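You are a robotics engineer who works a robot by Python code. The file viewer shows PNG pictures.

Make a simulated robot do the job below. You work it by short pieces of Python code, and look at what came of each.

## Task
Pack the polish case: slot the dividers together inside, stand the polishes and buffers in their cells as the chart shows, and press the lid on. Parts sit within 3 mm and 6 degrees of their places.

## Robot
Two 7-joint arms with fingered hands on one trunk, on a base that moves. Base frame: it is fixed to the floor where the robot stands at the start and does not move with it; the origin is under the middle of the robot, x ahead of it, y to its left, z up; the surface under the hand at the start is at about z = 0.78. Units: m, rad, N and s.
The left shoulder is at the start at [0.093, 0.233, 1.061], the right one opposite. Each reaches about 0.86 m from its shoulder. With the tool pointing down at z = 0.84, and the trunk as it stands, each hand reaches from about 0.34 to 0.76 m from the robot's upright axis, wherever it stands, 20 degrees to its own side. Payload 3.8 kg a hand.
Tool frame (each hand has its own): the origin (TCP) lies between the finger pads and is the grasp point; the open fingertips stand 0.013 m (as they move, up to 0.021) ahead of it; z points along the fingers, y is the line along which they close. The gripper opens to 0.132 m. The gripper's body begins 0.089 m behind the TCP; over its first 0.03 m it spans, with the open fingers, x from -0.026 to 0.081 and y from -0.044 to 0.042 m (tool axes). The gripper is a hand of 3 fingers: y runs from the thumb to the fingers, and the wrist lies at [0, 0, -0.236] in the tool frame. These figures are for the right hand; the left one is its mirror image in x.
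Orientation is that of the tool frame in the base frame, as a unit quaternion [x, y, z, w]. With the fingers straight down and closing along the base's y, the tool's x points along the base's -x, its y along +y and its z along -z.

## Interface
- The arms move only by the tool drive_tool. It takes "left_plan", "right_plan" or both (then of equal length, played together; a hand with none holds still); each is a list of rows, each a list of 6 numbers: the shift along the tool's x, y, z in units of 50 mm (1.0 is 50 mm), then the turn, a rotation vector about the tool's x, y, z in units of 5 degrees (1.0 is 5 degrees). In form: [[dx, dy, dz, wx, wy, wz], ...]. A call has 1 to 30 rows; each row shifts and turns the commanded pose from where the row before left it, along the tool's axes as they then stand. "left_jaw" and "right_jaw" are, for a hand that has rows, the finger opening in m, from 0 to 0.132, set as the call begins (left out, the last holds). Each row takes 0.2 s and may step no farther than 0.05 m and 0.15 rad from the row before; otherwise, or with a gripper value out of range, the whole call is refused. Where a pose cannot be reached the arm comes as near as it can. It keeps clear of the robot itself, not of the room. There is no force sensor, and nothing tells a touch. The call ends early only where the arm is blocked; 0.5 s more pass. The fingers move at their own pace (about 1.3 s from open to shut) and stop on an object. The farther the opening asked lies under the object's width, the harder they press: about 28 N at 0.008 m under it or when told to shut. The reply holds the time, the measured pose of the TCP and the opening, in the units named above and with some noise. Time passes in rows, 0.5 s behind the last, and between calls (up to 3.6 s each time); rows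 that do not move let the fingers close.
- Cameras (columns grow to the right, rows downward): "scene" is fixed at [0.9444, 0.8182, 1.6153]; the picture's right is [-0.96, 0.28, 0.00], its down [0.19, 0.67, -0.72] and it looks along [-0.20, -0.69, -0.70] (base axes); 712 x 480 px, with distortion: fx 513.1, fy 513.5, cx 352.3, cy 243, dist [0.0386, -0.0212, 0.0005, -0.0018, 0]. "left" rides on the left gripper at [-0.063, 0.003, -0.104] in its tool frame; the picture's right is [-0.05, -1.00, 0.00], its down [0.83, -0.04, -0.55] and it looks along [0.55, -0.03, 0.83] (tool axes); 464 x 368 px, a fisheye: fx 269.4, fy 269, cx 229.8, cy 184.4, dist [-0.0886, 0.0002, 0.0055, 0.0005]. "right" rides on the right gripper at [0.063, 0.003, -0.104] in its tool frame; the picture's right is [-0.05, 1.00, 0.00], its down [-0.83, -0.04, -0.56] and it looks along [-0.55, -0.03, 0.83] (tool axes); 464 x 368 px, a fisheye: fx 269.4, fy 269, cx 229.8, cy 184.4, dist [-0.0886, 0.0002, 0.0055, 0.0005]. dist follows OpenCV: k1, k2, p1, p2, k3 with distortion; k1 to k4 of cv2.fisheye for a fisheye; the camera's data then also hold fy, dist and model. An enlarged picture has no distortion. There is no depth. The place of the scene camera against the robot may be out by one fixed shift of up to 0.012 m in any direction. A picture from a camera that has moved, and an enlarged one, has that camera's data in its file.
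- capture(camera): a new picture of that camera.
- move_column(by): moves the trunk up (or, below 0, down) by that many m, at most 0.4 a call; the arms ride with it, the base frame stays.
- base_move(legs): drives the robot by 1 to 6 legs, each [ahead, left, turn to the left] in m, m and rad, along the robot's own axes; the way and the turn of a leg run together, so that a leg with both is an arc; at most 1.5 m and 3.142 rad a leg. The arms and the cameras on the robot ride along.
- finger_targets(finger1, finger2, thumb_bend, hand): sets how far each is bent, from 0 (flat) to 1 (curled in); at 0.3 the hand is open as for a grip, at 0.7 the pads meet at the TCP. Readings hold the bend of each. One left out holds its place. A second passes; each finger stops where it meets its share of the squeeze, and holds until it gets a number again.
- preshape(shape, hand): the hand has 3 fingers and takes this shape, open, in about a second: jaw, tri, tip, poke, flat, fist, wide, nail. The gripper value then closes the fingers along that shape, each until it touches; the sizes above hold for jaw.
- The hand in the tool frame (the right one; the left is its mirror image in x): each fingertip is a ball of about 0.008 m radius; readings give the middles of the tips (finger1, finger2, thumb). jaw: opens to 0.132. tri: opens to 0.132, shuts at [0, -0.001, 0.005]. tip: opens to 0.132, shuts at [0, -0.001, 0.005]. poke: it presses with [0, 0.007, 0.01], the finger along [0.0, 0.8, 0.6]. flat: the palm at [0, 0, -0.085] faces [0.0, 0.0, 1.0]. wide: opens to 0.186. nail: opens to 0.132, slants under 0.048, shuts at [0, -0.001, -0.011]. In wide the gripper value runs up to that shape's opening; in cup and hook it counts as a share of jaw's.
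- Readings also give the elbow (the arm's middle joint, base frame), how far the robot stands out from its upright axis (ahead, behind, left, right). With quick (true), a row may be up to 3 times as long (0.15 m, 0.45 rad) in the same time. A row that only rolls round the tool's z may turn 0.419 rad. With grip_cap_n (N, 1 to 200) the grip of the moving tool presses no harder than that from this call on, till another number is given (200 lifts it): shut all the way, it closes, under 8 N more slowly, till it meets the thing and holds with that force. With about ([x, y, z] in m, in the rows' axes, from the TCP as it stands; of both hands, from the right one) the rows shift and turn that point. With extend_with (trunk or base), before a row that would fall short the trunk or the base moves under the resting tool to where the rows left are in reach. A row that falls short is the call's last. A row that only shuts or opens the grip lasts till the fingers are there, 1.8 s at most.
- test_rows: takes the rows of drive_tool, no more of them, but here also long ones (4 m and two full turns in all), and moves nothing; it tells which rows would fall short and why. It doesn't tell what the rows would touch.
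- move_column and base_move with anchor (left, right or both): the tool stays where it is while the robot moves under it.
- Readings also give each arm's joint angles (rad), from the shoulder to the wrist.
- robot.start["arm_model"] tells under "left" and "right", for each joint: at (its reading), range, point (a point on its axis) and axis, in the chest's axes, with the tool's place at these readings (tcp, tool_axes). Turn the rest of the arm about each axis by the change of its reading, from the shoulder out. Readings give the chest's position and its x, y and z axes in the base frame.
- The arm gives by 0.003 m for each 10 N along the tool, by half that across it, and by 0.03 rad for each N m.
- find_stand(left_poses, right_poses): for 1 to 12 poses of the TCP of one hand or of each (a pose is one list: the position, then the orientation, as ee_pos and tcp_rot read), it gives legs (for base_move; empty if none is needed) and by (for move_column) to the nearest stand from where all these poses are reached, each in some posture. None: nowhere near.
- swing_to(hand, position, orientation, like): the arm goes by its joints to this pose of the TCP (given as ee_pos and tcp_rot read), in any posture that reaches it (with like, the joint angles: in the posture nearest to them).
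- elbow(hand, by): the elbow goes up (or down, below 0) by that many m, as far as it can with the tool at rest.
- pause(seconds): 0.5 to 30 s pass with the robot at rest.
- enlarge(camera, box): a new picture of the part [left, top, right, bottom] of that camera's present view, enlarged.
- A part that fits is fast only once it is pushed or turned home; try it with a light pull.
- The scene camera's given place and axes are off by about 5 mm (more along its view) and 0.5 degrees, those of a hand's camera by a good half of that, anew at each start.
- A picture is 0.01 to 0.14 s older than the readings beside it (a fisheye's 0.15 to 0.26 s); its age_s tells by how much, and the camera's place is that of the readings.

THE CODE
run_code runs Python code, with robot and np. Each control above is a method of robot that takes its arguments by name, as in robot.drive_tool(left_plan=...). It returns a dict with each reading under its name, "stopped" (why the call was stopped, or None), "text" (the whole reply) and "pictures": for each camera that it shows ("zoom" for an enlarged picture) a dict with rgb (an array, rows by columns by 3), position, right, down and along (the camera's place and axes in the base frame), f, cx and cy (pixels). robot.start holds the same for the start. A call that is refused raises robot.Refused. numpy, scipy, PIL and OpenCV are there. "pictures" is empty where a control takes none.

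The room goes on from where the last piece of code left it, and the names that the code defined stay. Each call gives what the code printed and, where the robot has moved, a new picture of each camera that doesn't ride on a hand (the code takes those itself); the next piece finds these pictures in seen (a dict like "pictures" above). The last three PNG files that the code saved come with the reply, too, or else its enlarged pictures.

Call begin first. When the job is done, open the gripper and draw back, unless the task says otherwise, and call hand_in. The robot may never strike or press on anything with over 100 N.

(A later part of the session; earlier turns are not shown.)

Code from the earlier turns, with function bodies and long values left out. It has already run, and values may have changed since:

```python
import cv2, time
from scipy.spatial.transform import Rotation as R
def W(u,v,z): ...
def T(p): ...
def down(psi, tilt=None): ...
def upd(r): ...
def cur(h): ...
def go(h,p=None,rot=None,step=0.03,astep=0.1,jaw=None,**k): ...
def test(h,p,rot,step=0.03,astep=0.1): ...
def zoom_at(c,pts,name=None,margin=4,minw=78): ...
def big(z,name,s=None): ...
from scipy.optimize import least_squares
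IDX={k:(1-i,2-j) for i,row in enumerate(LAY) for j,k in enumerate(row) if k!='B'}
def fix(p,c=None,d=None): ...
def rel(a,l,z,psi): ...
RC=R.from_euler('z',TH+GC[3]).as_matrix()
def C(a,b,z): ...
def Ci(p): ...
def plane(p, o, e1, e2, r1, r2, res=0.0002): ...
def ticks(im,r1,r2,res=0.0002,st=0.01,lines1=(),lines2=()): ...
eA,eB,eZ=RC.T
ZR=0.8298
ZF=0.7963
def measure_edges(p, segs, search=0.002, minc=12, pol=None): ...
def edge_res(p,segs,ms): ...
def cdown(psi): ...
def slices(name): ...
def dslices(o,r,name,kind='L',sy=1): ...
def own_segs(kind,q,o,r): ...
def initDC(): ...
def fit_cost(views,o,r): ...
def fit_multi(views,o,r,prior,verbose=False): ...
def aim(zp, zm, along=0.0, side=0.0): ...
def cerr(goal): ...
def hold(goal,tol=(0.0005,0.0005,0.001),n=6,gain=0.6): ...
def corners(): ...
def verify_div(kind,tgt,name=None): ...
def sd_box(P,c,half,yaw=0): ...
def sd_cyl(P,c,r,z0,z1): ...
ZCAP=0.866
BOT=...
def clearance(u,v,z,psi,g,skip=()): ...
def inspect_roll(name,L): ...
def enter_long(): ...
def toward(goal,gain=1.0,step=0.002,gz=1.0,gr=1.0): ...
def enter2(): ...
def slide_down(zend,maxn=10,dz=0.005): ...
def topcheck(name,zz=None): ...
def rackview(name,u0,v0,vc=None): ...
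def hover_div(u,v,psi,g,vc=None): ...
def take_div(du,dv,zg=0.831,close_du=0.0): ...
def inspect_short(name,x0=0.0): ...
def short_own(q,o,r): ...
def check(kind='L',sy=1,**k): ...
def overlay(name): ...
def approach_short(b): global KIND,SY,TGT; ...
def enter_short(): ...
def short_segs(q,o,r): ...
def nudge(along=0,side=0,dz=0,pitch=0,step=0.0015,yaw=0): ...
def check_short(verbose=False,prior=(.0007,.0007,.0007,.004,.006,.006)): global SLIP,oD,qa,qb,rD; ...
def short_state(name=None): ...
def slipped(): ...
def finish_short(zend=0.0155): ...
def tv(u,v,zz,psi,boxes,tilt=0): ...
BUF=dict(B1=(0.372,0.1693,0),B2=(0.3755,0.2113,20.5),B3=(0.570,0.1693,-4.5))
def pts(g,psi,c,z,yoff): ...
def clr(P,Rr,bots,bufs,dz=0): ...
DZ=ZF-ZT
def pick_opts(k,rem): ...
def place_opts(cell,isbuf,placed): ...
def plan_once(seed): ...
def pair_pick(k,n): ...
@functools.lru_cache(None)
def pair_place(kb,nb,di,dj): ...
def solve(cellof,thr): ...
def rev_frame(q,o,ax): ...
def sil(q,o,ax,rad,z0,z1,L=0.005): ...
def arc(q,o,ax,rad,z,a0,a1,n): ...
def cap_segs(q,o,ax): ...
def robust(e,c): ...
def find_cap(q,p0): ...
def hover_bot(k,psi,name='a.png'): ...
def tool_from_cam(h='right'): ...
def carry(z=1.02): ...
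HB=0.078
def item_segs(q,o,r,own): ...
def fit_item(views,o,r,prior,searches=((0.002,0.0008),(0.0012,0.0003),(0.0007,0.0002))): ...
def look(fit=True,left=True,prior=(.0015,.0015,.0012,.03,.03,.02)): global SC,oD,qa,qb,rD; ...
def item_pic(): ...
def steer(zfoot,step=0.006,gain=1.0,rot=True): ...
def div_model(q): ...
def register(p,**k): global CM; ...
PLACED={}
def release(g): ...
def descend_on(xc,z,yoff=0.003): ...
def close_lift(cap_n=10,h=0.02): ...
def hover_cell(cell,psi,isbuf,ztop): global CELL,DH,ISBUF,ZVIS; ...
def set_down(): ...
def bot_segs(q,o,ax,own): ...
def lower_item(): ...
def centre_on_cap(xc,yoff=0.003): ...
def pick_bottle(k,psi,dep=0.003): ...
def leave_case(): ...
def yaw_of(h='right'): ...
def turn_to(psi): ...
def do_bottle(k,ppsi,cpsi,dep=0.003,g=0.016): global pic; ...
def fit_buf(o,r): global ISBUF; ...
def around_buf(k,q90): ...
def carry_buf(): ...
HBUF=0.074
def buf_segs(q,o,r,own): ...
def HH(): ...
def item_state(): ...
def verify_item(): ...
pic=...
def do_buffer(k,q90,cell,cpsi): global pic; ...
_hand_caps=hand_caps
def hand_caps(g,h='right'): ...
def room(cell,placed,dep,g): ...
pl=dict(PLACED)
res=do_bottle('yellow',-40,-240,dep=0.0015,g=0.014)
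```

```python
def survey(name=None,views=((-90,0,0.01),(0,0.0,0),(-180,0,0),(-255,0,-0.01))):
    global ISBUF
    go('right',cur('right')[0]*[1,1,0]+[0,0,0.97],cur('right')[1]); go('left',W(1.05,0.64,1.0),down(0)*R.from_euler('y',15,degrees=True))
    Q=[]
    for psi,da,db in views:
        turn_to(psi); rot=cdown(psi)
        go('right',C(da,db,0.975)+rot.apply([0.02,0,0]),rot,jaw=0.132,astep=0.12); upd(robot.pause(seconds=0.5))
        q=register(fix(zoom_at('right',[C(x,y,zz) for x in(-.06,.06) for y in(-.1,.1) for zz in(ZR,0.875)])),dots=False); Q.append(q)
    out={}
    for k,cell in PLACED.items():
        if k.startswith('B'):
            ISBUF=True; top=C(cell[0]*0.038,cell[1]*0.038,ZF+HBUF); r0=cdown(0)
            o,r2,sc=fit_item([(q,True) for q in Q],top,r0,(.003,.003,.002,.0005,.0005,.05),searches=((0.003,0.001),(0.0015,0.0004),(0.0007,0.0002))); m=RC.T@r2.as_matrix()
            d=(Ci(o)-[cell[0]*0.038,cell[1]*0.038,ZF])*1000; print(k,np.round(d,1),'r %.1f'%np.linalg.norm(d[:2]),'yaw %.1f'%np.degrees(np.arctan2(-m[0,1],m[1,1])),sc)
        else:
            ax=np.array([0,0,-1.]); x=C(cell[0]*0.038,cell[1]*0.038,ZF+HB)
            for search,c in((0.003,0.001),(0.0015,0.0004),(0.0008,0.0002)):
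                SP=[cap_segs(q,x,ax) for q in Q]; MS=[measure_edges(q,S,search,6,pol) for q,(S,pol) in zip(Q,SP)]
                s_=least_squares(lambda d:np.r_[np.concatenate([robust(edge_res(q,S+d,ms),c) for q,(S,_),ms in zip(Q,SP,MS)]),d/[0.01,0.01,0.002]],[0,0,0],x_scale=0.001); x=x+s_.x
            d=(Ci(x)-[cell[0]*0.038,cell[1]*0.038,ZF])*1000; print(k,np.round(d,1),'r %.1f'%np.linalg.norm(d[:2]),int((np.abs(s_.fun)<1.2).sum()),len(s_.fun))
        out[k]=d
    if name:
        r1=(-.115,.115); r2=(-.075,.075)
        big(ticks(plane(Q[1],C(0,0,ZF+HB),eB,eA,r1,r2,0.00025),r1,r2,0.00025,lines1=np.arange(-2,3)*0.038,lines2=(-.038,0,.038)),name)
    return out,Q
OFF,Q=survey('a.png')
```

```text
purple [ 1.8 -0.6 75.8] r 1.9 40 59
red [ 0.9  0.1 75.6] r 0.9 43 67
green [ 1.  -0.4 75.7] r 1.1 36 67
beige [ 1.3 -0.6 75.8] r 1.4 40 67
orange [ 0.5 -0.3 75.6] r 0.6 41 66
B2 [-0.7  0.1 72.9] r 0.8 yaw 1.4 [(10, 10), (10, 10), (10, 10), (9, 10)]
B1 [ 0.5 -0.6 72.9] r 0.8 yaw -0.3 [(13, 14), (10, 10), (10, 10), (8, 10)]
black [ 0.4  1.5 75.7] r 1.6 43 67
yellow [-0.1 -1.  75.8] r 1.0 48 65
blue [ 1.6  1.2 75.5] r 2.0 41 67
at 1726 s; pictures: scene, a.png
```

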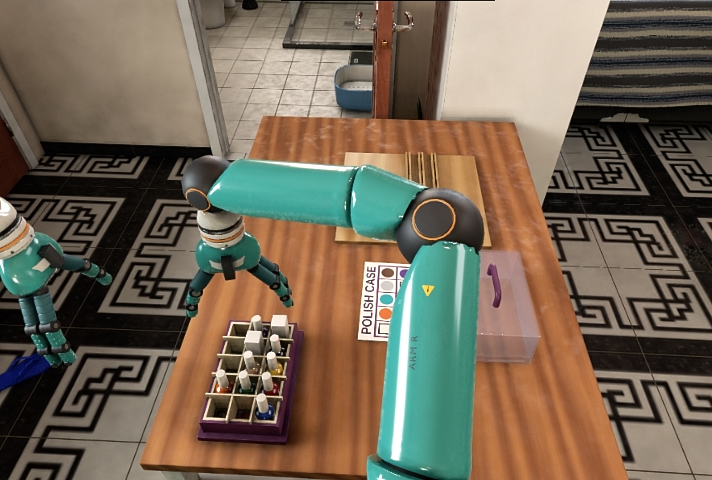

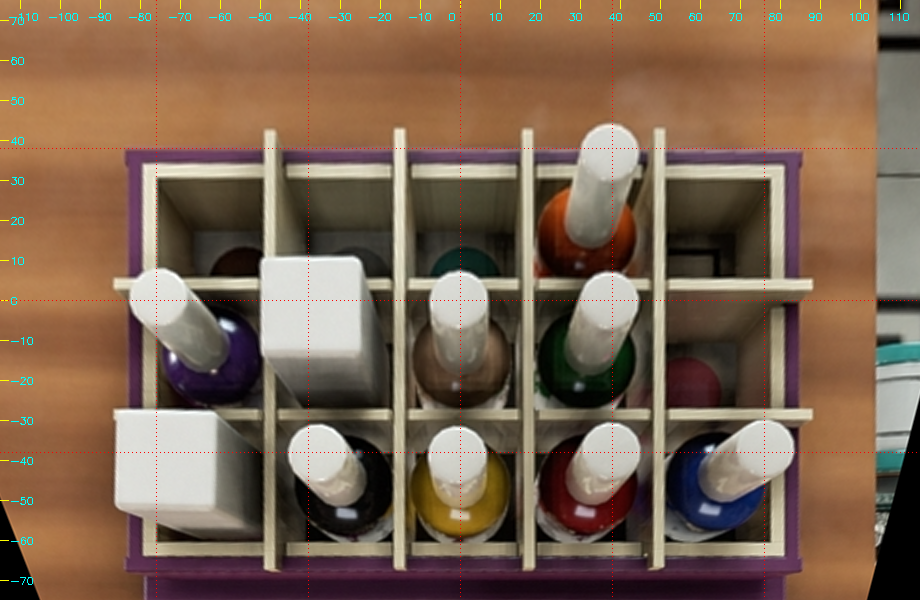

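```python
import time
t0=time.time()
print(BOT, BUF, PLACED, IDX)
r=do_buffer('B3',-90,(1,2),-90)
print(r, time.time()-t0)
big(pic,'a.png')
```

```text
{'grey': (0.413, 0.17), 'pink': (0.579, 0.21), 'teal': (0.638, 0.203), 'brown': (0.69, 0.1765)} {'B3': (0.57, 0.1693, -4.5)} {'purple': (0, -2), 'red': (-1, 1), 'green': (0, 1), 'beige': (0, 0), 'orange': (1, 1), 'B2': (-1, -2), 'B1': (0, -1), 'black': (-1, -1), 'yellow': (-1, 0), 'blue': (-1, 2)} {'orange': (1, 1), 'teal': (1, 0), 'grey': (1, -1), 'brown': (1, -2), 'pink': (0, 2), 'green': (0, 1), 'beige': (0, 0), 'purple': (0, -2), 'blue': (-1, 2), 'red': (-1, 1), 'yellow': (-1, 0), 'black': (-1, -1)}
base [-0.089  0.357  0.65 ] t 1748.3
base [-0.009  0.35  -0.038] t 1749.8
  buffer [0.5701 0.17   0.8621] in tool [ 0.9 -1.1 26.6] yaw -0.4 [(12, 12)]
  buffer [0.5707 0.1685 0.8622] in tool [-1.4  1.  -3.8] yaw -0.4 [(12, 12)]
  buffer [0.5704 0.1699 0.8624] in tool [ 0.6  0.  -3.8] yaw 0.1 [(12, 12)]
gap 0.0251 0.0244 [[0.0122, 0.02, 0.0051], [-0.0123, 0.0201, 0.0044], [0.0001, -0.0188, 0.0022]]
base [  0.812   1.116 -90.221] t 1781.0
base [  0.816   1.052 -89.82 ] t 1782.3
  foot moved in grip [-1.2  2.4  0.1] [(25, 32), (22, 24)]  foot [  0.5  -0.6 102.8] tilt [-0.1  0.5] yaw 1.1 n 18
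  foot moved in grip [ 0. -0.  0.] [(25, 32), (22, 24)]  foot [  0.5  -0.6 102.7] tilt [-0.1  0.5] yaw 1.2 n 18
  foot moved in grip [ 0.1  0.1 -0.4] [(26, 32), (24, 24)]  foot [ 0.7  0.1 86.2] tilt [-0.1 -0.1] yaw 0.3 n 19
  foot [ 0.8  0.  52.2] tilt [-0.1 -0.1] yaw 0.3 n 20
  foot [-1.2  0.5 21.1] tilt [-0.2 -0.1] yaw 0.3 n 24
  foot [-0.2  0.6  3.1] tilt [-0.2 -0.2] yaw 0.3 n 24
  foot [-0.2 -0.6  0.4] tilt [-0.1 -0.1] yaw 0.3 n 22
TCP z 0.864
placed buffer [-0.4 -0.2] yaw -1.0 [(16, 16)] 23
done 146.76975202560425
at 1803 s; pictures: scene, a.png
```

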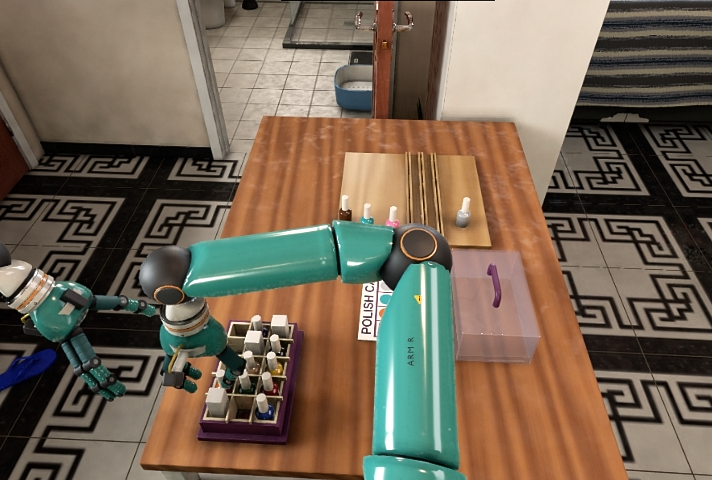

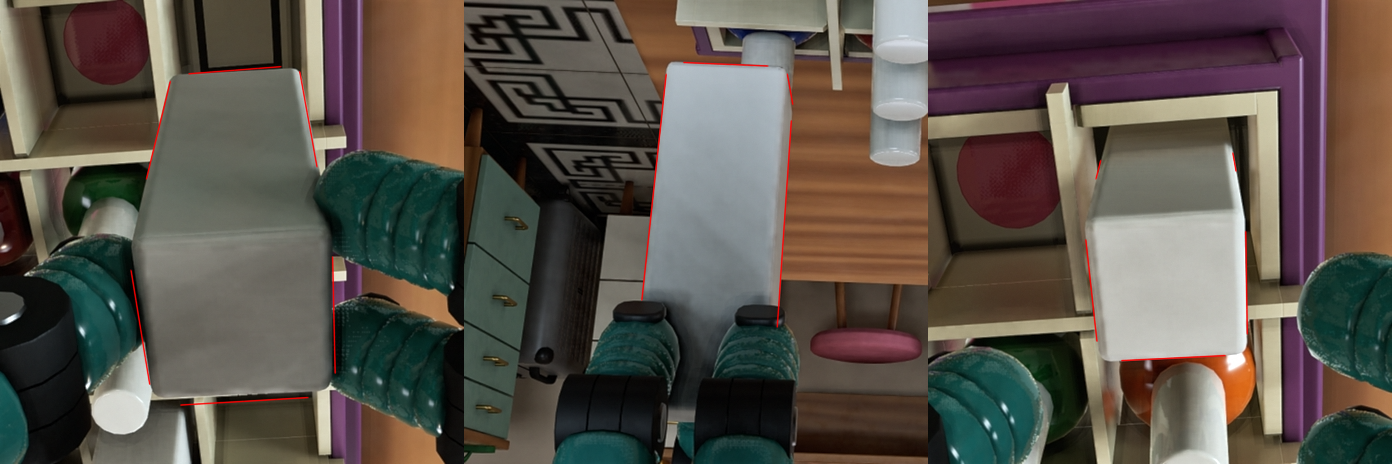

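```python
t0=time.time()
r=do_bottle('pink',-40,30,dep=0.0015,g=0.014)
print(r, time.time()-t0)
big(pic,'a.png')
```

```text
base [-0.085  0.345 -0.267] t 1822.3
base [-0.011  0.355 -0.095] t 1823.7
pink cap [0.5787 0.2112 0.866 ] moved [-0.3  1.2] 12 16
top in tool [ 0.1  3.8 -0.9]
  cap in tool [-2.   3.8 -0.7] 15 16
  cap in tool [ 3.3  1.5 -1.2] 15 16
  cap in tool [-2.7  4.1 -1.3] 15 16
gap 0.0076 0.0066 [[0.0123, 0.0038, 0.0042], [-0.0122, 0.0127, 0.0049], [0.0007, -0.012, 0.0027]]
base [  0.815   1.085 -90.107] t 1853.1
base [  0.822   1.046 -89.878] t 1854.3
go: off by [-0.0005 -0.0043 -0.0009] 0.0013782480687217196
  foot moved in grip [-3.7  0.8 -1.3] [(19, 25), (22, 23)]  foot [ 5.9 -0.1 92.2] tilt [-3.6  1.1]  n 30
  foot moved in grip [-0.   0.1 -0.1] [(20, 25), (22, 23)]  foot [ 5.9  0.  92.3] tilt [-3.6  1. ]  n 30
  foot moved in grip [-0.2 -0.4  0. ] [(24, 25), (17, 23)]  foot [-0.5  0.3 86.2] tilt [0. 0.]  n 30
  foot [-0.5  0.2 51. ] tilt [0. 0.]  n 29
  foot [ 0.7 -1.1 23.4] tilt [ 0. -0.]  n 25
  foot [0.4 0.6 1.8] tilt [0.1 0. ]  n 23
  foot [0.5 0.4 0.4] tilt [ 0.1 -0. ]  n 23
TCP z 0.8707
placed [-2.7  0.9] 12 16 28
done 155.87209844589233
at 1877 s; pictures: scene, a.png
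```

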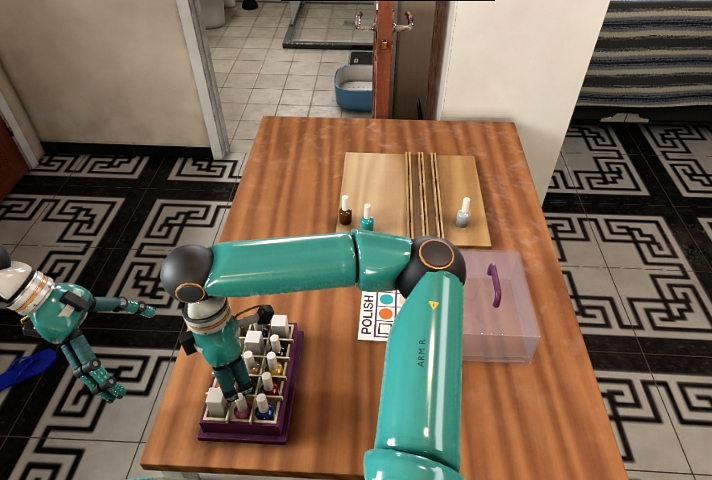

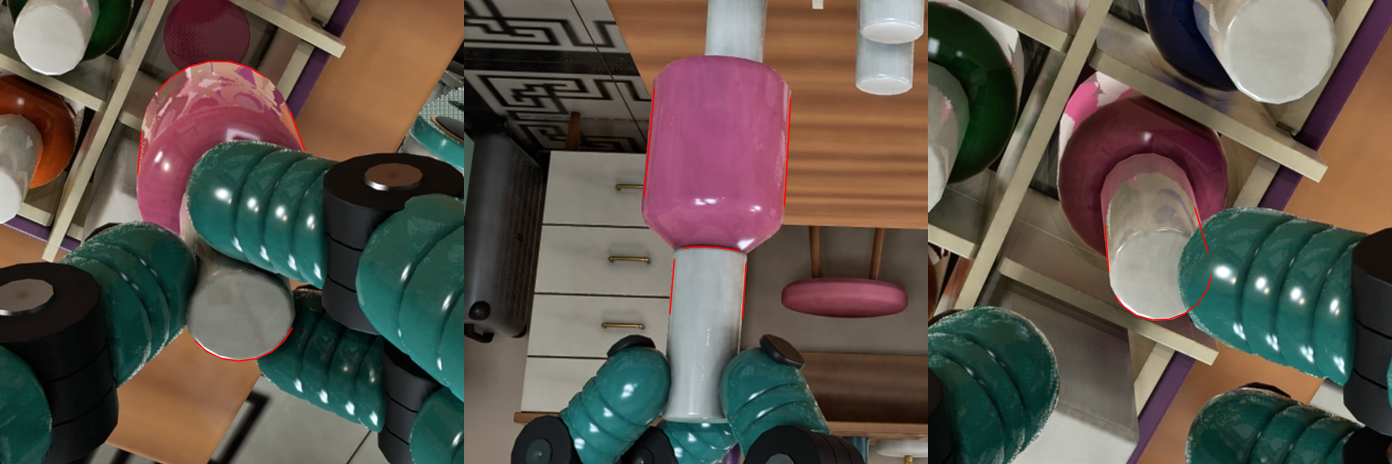

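```python
t0=time.time()
OFF,Q=survey('a.png')
print(time.time()-t0)
```

```text
purple [ 1.8 -0.6 75.8] r 1.9 38 59
red [ 0.9  0.  75.7] r 0.9 43 67
green [ 1.1 -0.4 75.7] r 1.2 40 67
beige [ 1.3 -0.6 75.7] r 1.4 42 67
orange [ 0.6 -0.4 75.6] r 0.7 40 66
B2 [-0.8  0.1 72.8] r 0.8 yaw 1.2 [(9, 10), (10, 10), (10, 10), (9, 10)]
B1 [ 0.6 -0.7 72.9] r 0.9 yaw -0.2 [(13, 14), (10, 10), (10, 10), (8, 10)]
black [ 0.4  1.5 75.6] r 1.5 41 67
yellow [-0.  -1.  75.8] r 1.0 48 65
blue [ 1.7  1.1 75.5] r 2.0 40 67
B3 [-0.5 -0.6 72.6] r 0.8 yaw -0.3 [(10, 10), (10, 10), (9, 10), (10, 10)]
pink [-1.7  1.4 75.7] r 2.2 40 59
37.17498421669006
at 1897 s; pictures: scene, a.png
```

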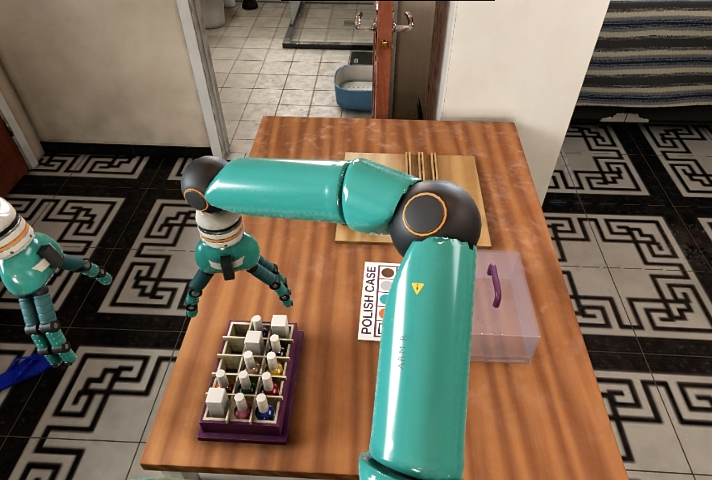

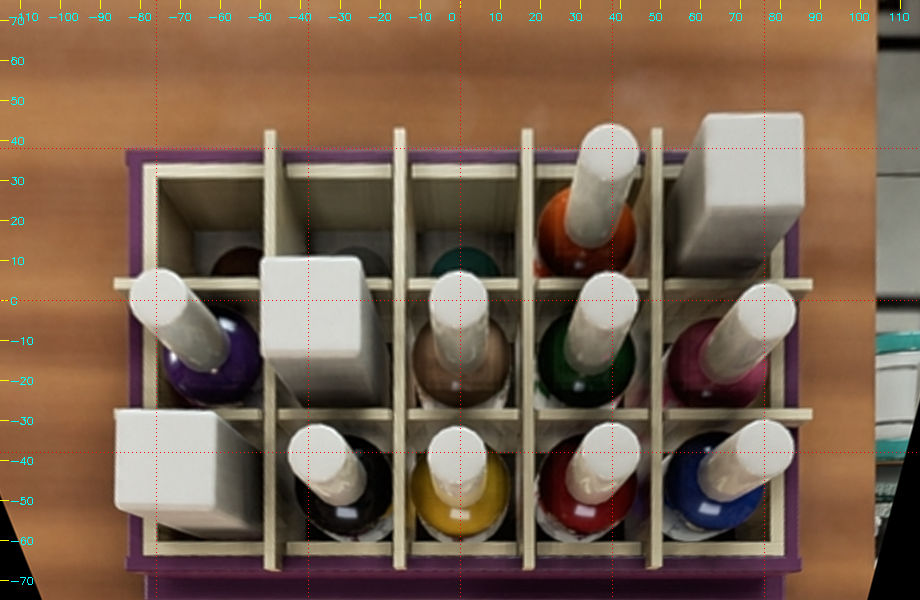

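```python
import inspect
leave_case(); turn_to(-30)
for z in (0.93,0.866):
    print(test('right',W(*BOT['brown'],z),down(-30))[:400])
```

```text
base [-0.105  0.351 -1.298] t 1918.9
base [-0.01   0.352  0.535] t 1920.4
every row is in reach
right fingertips at the last pose, as now bent (base frame): [[0.758, -0.008, 0.927], [0.774, -0.026, 0.927], [0.652, -0.114, 0.928]]
every row is in reach
right fingertips at the last pose, as now bent (base frame): [[0.758, -0.008, 0.862], [0.774, -0.026, 0.862], [0.652, -0.114, 0.863]]
at 1920 s; pictures: scene
```

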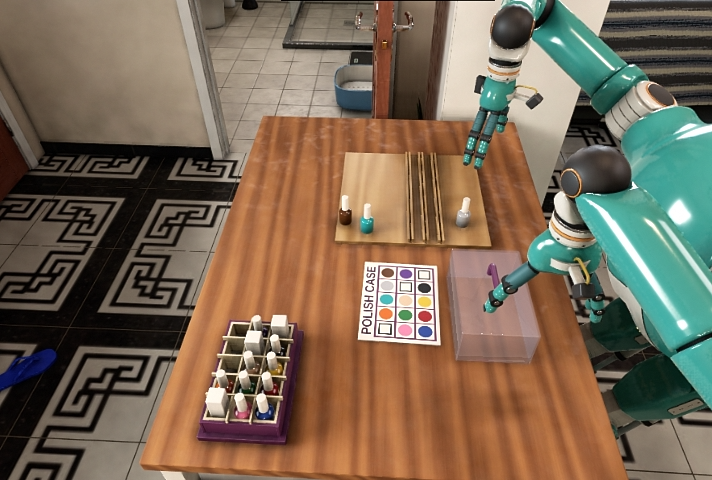

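```python
def do_bottle_here(k,ppsi,cpsi,dep=0.003,g=0.016):
    global pic
    turn_to(ppsi)
    c,pic0=pick_bottle(k,ppsi,dep); pic=pic0
    if c is None: return 'pick failed'
    p,r=cur('right'); go('right',p*[1,1,0]+[0,0,0.98],r,step=0.015); turn_to(-20)
    r_=carry()
    if r_.get('stopped'): return 'walk stopped'
    turn_to(cpsi); hover_cell(IDX[k],cpsi,False,c[2]); res,pic=lower_item()
    if res!='low': return res
    set_down(); release(g); pic=np.hstack([pic,verify_item()]); PLACED[k]=IDX[k]; return 'done'
print(test('right',W(*BOT['brown'],1.02),down(-30))[:300])
t0=time.time()
r=do_bottle_here('brown',-30,-35)
print(r,time.time()-t0)
big(pic,'a.png')
```

```text
right hand would fall short: row 10 (row 10: the arm is stretched; short by 0.016 m and 0.0 rad; no clear posture reaches the last pose from here; it does with the base 0.1 m ahead and 0.0 to the left; it does with the tool turned by [-0.017, -0.262, 0.0] rad about the base axes; with extend_with th
brown cap [0.6919 0.1753 0.866 ] moved [ 1.9 -1.2] 12 16
top in tool [ 1.1  3.6 -1.4]
  cap in tool [ 1.2  4.  -1.1] 12 16
  cap in tool [ 1.   4.  -2.1] 12 16
  cap in tool [ 0.1  1.7 -1.3] 15 16
gap 0.0071 0.0056 [[0.0119, 0.0083, 0.005], [-0.0124, 0.0117, 0.0043], [0.0003, -0.0109, 0.0046]]
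go: off by [-0.001  -0.0008 -0.0134] 0.0048983591676405955
go: off by [-0.0018 -0.0018 -0.0411] 0.002698079227444513
base [  0.842   1.104 -90.852] t 1951.3
base [  0.82    1.05  -89.992] t 1952.8
  foot moved in grip [-0.8  1.1 -1.8] [(15, 25), (23, 23)]  foot [ 2.2 -1.6 94.3] tilt [0.  1.9]  n 18
  foot moved in grip [ 0.1 -0.1 -0.1] [(15, 25), (22, 23)]  foot [ 2.2 -1.6 94.4] tilt [0.1 2. ]  n 18
  foot moved in grip [-0.1 -0.1  0.1] [(19, 25), (23, 23)]  foot [-0.4 -0.3 86.2] tilt [ 0.2 -0. ]  n 20
  foot [ 0.1  0.4 51.3] tilt [ 0.3 -0.1]  n 21
  foot [ 0.4 -0.7 22.3] tilt [ 0.3 -0. ]  n 19
  foot [0.4 1.  3.5] tilt [ 0.3 -0. ]  n 17
  foot [-0.8 -0.6  2. ] tilt [0.3 0. ]  n 17
  foot [-0.3 -0.6  0.2] tilt [ 0.3 -0.1]  n 17
TCP z 0.8702
placed [-0.9 -0.7] 12 16 21
done 195.44891715049744
at 1974 s; pictures: scene, a.png
```

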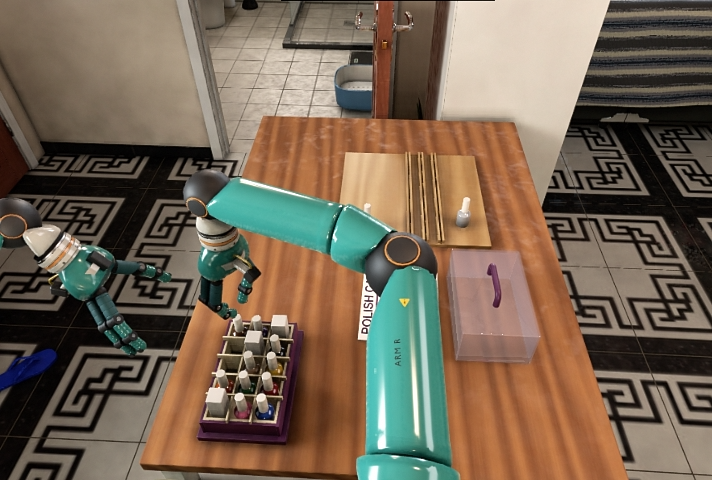

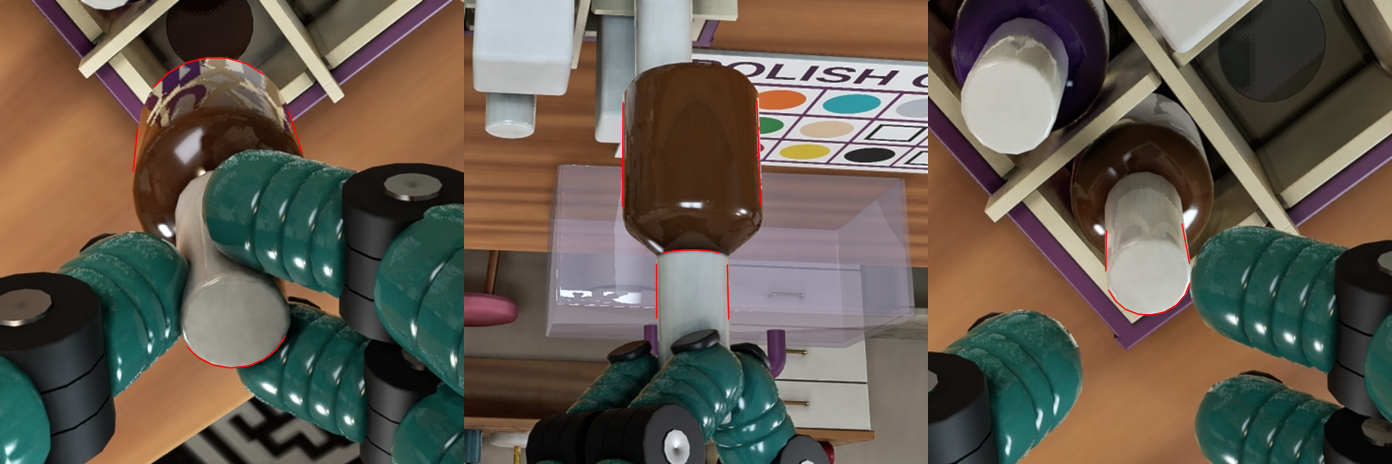

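```python
t0=time.time()
r=do_bottle('grey',-40,-35,dep=0.0015,g=0.014)
print(r, time.time()-t0)
big(pic,'a.png')
```

```text
base [-0.083  0.375 -0.038] t 1995.5
base [-0.009  0.345 -0.152] t 1996.9
grey cap [0.4112 0.1704 0.866 ] moved [-1.8  0.4] 16 16
top in tool [ 1.7  3.8 -2.7]
  cap in tool [ 0.5  4.3 -2.5] 13 16
  cap in tool [-0.8  2.7 -2.3] 14 16
  cap in tool [ 1.1  4.5 -2.2] 14 16
gap 0.0059 0.0057 [[0.0121, 0.0108, 0.0048], [-0.0119, 0.0097, 0.0049], [0.0001, -0.0114, 0.0038]]
base [  0.829   1.127 -89.362] t 2025.8
base [  0.821   1.052 -89.82 ] t 2027.2
  foot moved in grip [2.1 0.2 0.3] [(18, 25), (18, 23)]  foot [-2.5  1.5 94.3] tilt [1.1 0.9]  n 29
  foot moved in grip [0.  0.1 0. ] [(19, 25), (19, 23)]  foot [-2.5  1.7 94.3] tilt [1.1 0.8]  n 29
  foot moved in grip [ 0.2  0.3 -0. ] [(25, 25), (16, 23)]  foot [ 0.1 -0.3 86. ] tilt [ 0.2 -0.1]  n 29
  foot [ 0.3  0.9 50.9] tilt [ 0.1 -0.1]  n 26
  foot [ 1.3  0.5 23.2] tilt [ 0.1 -0.1]  n 23
  foot [-0.9 -0.7  2.6] tilt [ 0.2 -0.2]  n 21
  foot [ 0.1 -0.   2.7] tilt [ 0.2 -0.1]  n 21
  foot [-0.1 -0.4  0.1] tilt [ 0.2 -0.2]  n 21
TCP z 0.8706
placed [-0.5  0.5] 13 16 26
done 206.86173796653748
at 2048 s; pictures: scene, a.png
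```

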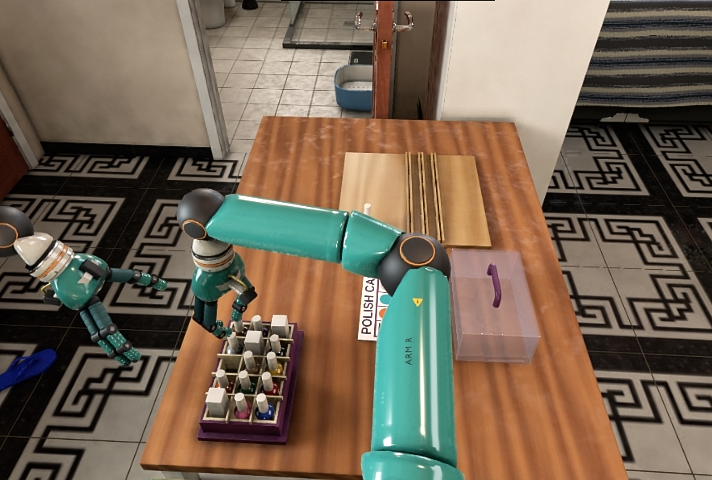

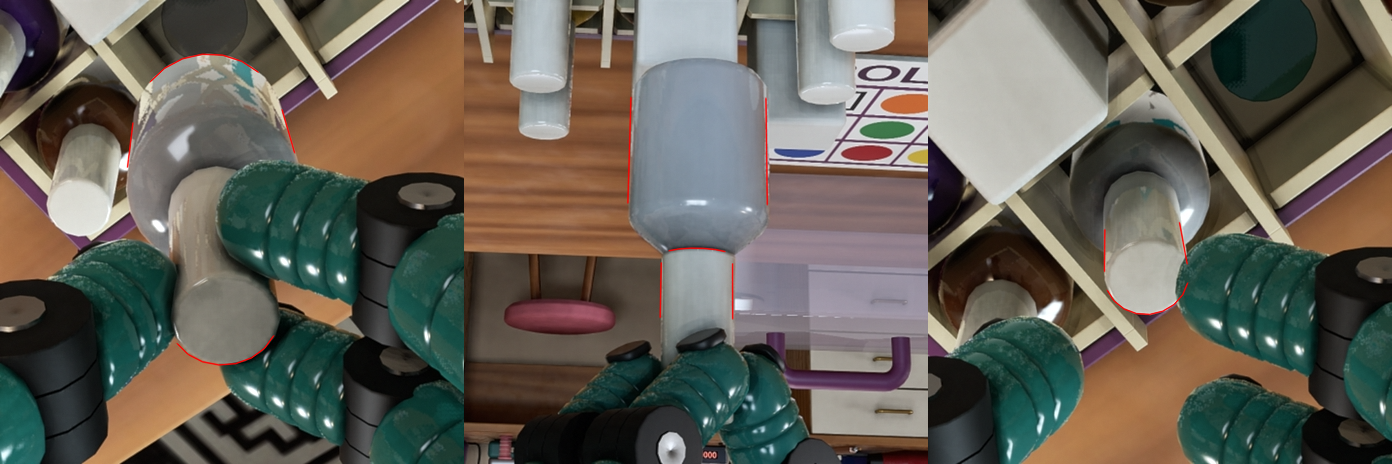

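```python
t0=time.time()
r=do_bottle('teal',-40,-60,dep=0.0015,g=0.014)
print(r, time.time()-t0)
big(pic,'a.png')
```

```text
base [-0.095  0.352  0.077] t 2069.3
base [-0.013  0.355  0.363] t 2070.8
teal cap [0.6391 0.2036 0.866 ] moved [1.1 0.6] 15 16
top in tool [-1.4  2.7 -1.6]
  cap in tool [-0.5  2.2 -1.5] 11 16
gap 0.0046 0.0043 [[0.0122, 0.0061, 0.0043], [-0.0121, 0.0107, 0.0063], [-0.0002, -0.0117, 0.0042]]
base [  0.831   1.115 -90.909] t 2099.4
base [  0.824   1.054 -89.878] t 2100.8
  foot moved in grip [-3.  0. -1.] [(20, 25), (20, 23)]  foot [ 1.1 -3.1 93.4] tilt [0.6 1.8]  n 30
  foot moved in grip [-0.1  0.  -0.1] [(18, 25), (19, 23)]  foot [ 1.2 -3.2 93.5] tilt [0.6 1.8]  n 30
  foot moved in grip [ 0.2 -0.1 -0.1] [(22, 25), (23, 23)]  foot [-1.2 -0.6 86. ] tilt [0.4 0.1]  n 32
  foot [ 0.3 -0.2 51.3] tilt [0.5 0.2]  n 30
  foot [-0.5 -0.4 21.1] tilt [0.4 0.2]  n 26
  foot [-0.8 -0.7  3.7] tilt [0.5 0.3]  n 24
  foot [ 0.2  0.6 -0.1] tilt [0.5 0.2]  n 25
TCP z 0.8716
placed [-0.1  1.9] 12 16 33
done 184.66050171852112
at 2120 s; pictures: scene, a.png
```

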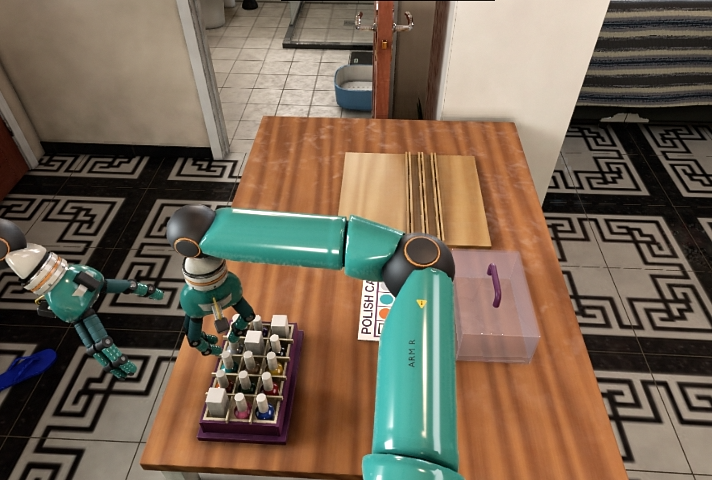

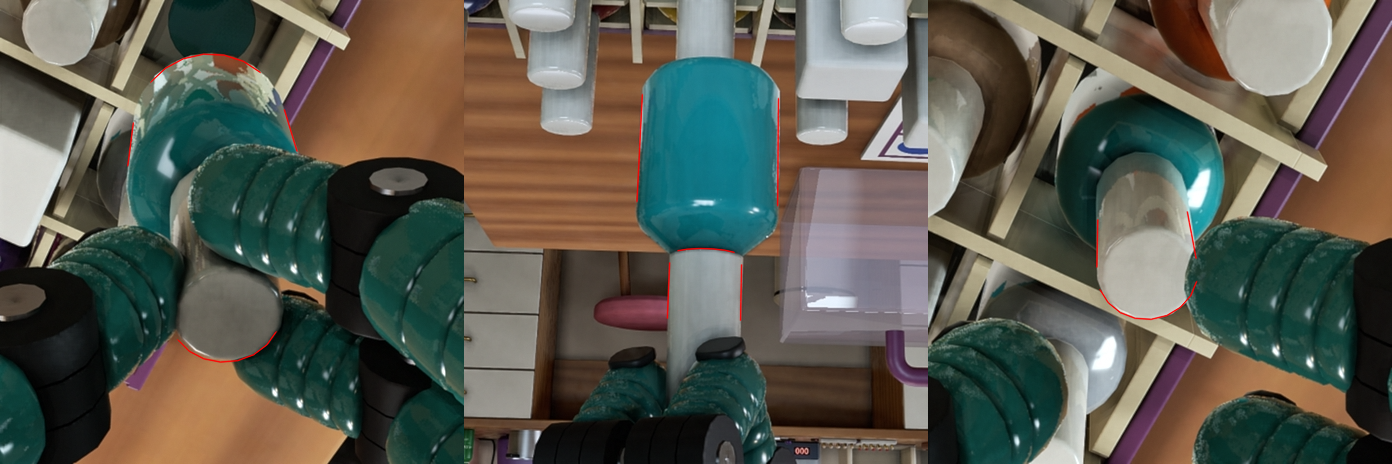

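```python
OFF,Q=survey('a.png')
big(np.hstack([cv2.resize(q['rgb'],(600,int(600*Q[0]['rgb'].shape[0]/Q[0]['rgb'].shape[1]))) for q in (Q[0],Q[3])]),'b.png')
```

```text
purple [ 1.9 -0.6 75.8] r 2.0 39 59
red [ 0.9  0.  75.6] r 0.9 42 67
green [ 1.1 -0.5 75.7] r 1.2 40 67
beige [ 1.3 -0.6 75.8] r 1.4 42 67
orange [ 0.6 -0.3 75.6] r 0.7 40 66
B2 [-0.7  0.1 72.8] r 0.7 yaw 1.3 [(9, 10), (10, 10), (10, 10), (9, 10)]
B1 [ 0.6 -0.7 72.8] r 0.9 yaw -0.2 [(13, 14), (10, 10), (10, 10), (8, 10)]
black [ 0.4  1.4 75.6] r 1.5 39 67
yellow [-0.  -1.1 75.8] r 1.1 46 65
blue [ 1.7  1.1 75.5] r 2.0 44 67
B3 [-0.4 -0.6 72.7] r 0.8 yaw -0.2 [(10, 10), (10, 10), (10, 10), (10, 10)]
pink [-1.7  1.4 75.6] r 2.2 39 59
brown [ 0.  -1.1 75.7] r 1.1 41 57
grey [ 0.5 -0.1 75.8] r 0.5 40 65
teal [ 0.7  0.8 75.7] r 1.1 43 65
at 2138 s; pictures: scene, a.png, b.png
```

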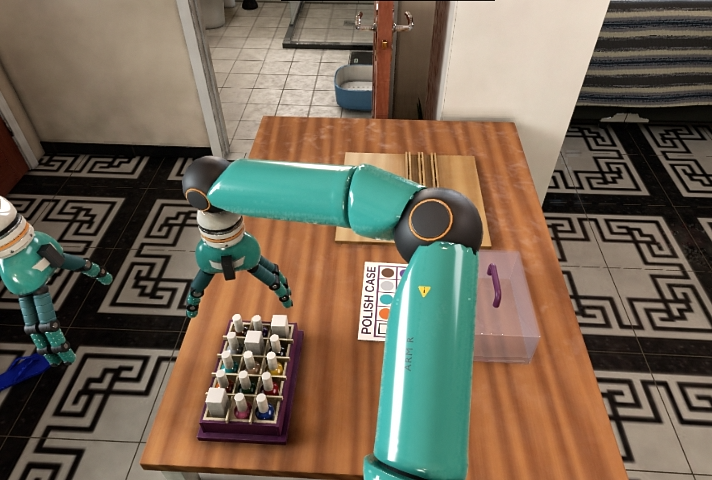

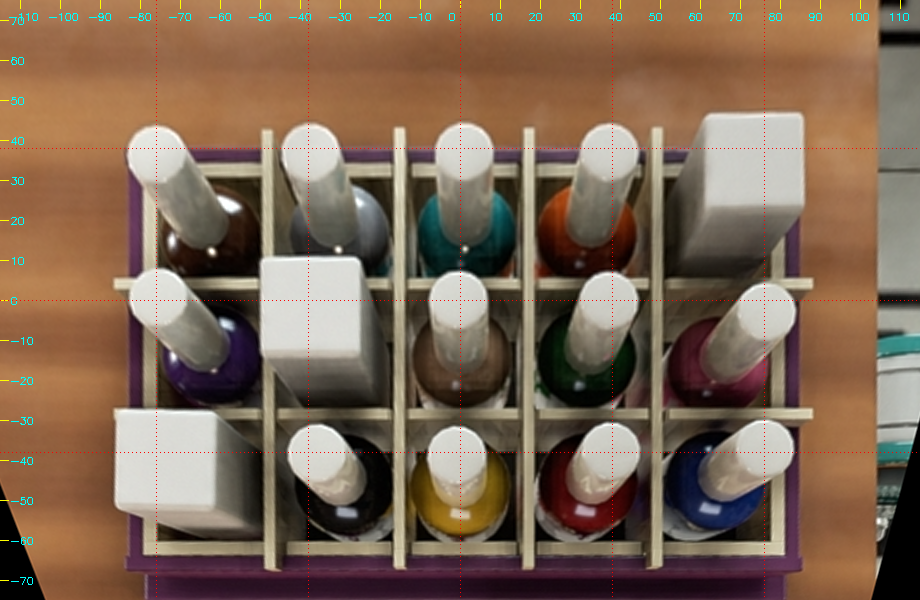

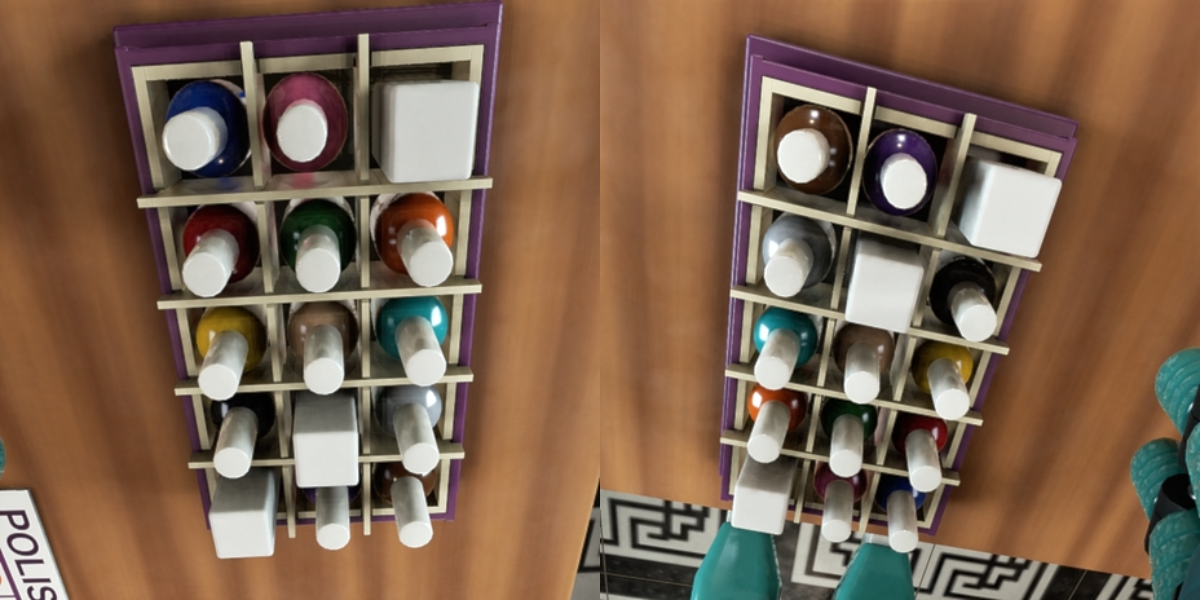

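```python
go('right',C(0,0,1.0),cur('right')[1])
turn_to(-90); go('right',C(0,0,1.0),cdown(-90),astep=0.12)
go('left',C(0.21,0,0.93),down(0)*R.from_euler('y',38,degrees=True))
upd(robot.pause(seconds=0.5))
ql=fix(zoom_at('left',[C(x,y,zz) for x in(-.07,.07) for y in(-.115,.115) for zz in(0.78,0.875)]))
big(ql,'a.png',1.5)
print(ql['rgb'].shape,Ci(ql['position']))
```

```text
(464, 464, 3) [0.3201 0.004  0.9726]
at 2147 s; pictures: scene, a.png
```

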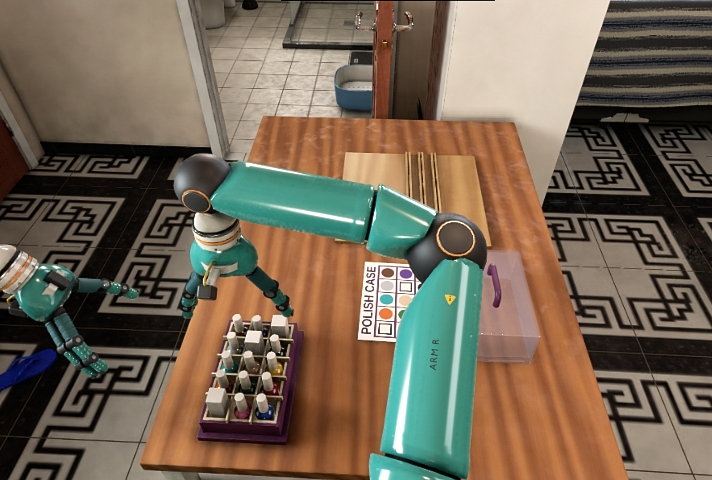

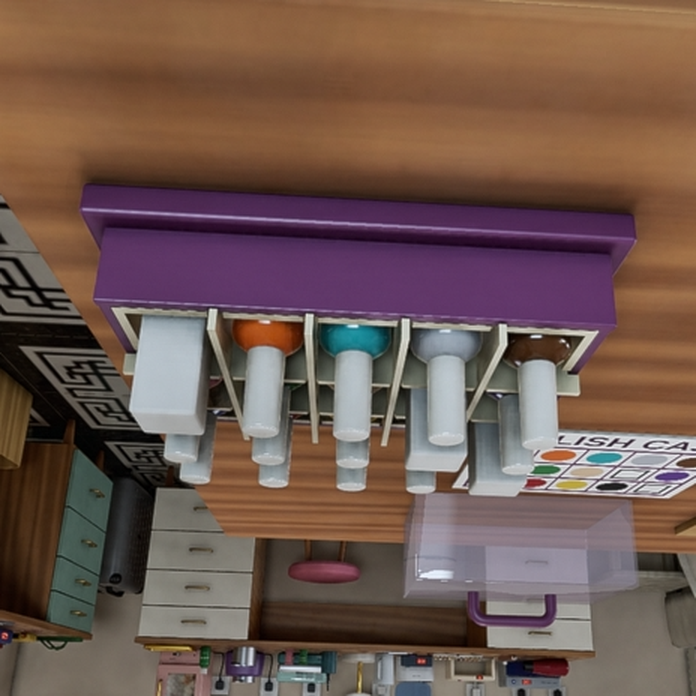

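```python
qlr=register(ql,dots=False,verbose=True)
r1=(-.125,.125); r2=(0.775,0.88)
ims=[]
for a in (0.064,0.072):
    ims.append(ticks(plane(qlr,C(a,0,0),eB,eZ,r1,r2,0.00022),r1,r2,0.00022))
big(np.vstack(ims),'a.png')
r1=(-.125,.125); r2=(-.09,.09)
big(ticks(plane(Q[1],C(0,0,0.794),eB,eA,r1,r2,0.00022),r1,r2,0.00022),'b.png')
big(ticks(plane(Q[0],C(0,0,0.794),eB,eA,r1,r2,0.00022),r1,r2,0.00022),'c.png')
print([Ci(q['position']) for q in Q])
```

```text
reg left 28 33 0 d [-0.27  1.44  0.76  1.07 -0.25  1.74] med 7.1e-05
[array([0.0048, 0.0924, 1.0796]), array([-0.0831,  0.0047,  1.0806]), array([ 0.0843, -0.0021,  1.0808]), array([ 0.0163, -0.0911,  1.079 ])]
at 2147 s; pictures: a.png, b.png, c.png
```

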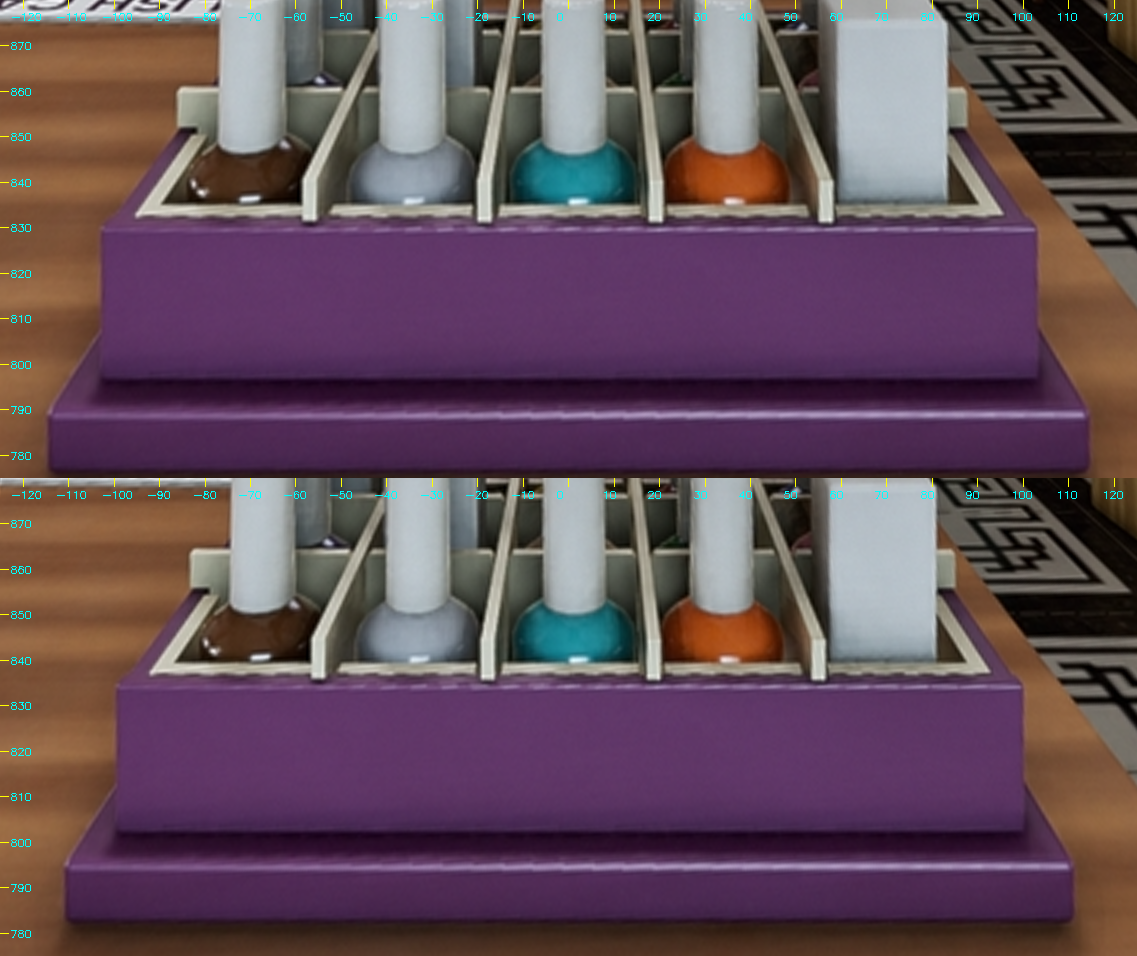

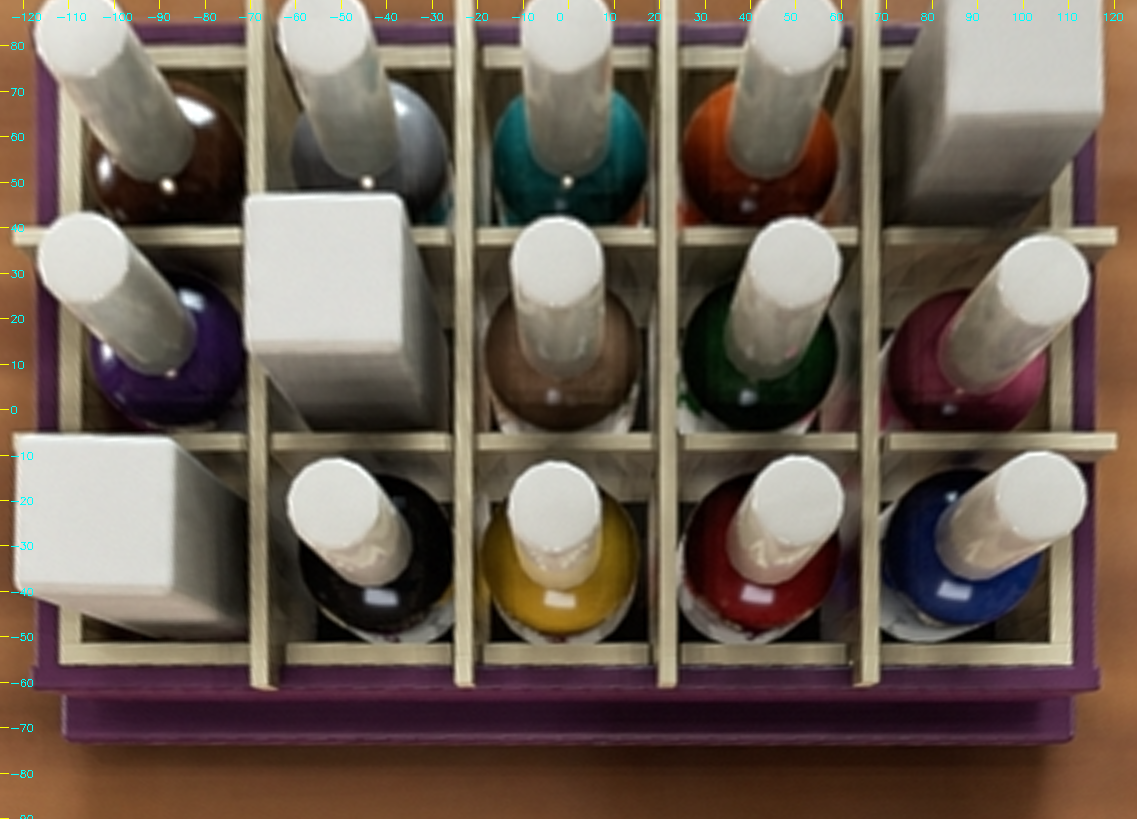

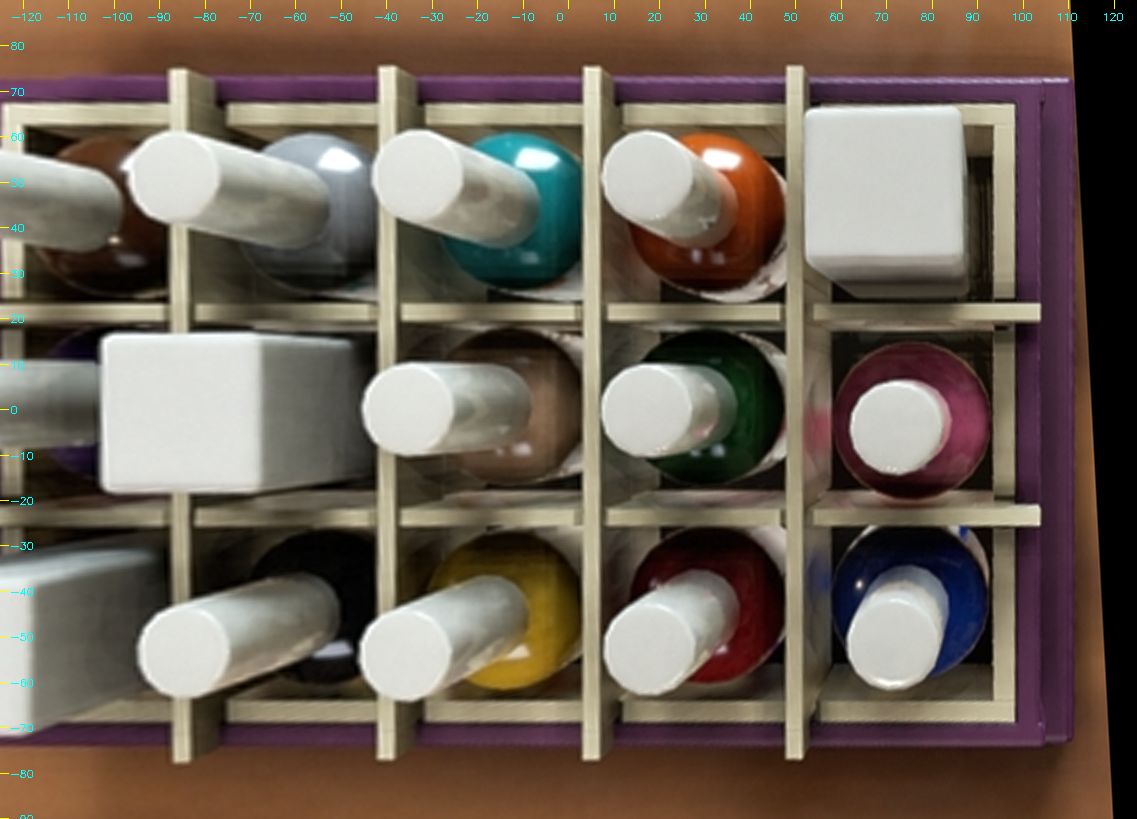

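```python
leave_case()
go('left',*rel(0.25,0.48,1.02,90))
LU,LV=0.391,0.439
turn_to(-90); go('right',W(LU,LV,1.02),down(-90),jaw=0.132); upd(robot.pause(seconds=0.5))
lidpts=lambda:[W(LU+a,LV+b,z) for a in(-.075,.075) for b in(-.115,.115) for z in (0.78,0.90)]
LQ=[fix(zoom_at('right',lidpts()))]
big(LQ[0],'a.png',1.7)
print(LQ[0]['rgb'].shape,T(LQ[0]['position']))
```

```text
base [-0.087  0.362  0.306] t 2165.3
base [-0.012  0.349 -0.21 ] t 2166.7
(464, 464, 3) [0.3951 0.5014 1.1265]
at 2172 s; pictures: scene, a.png
```

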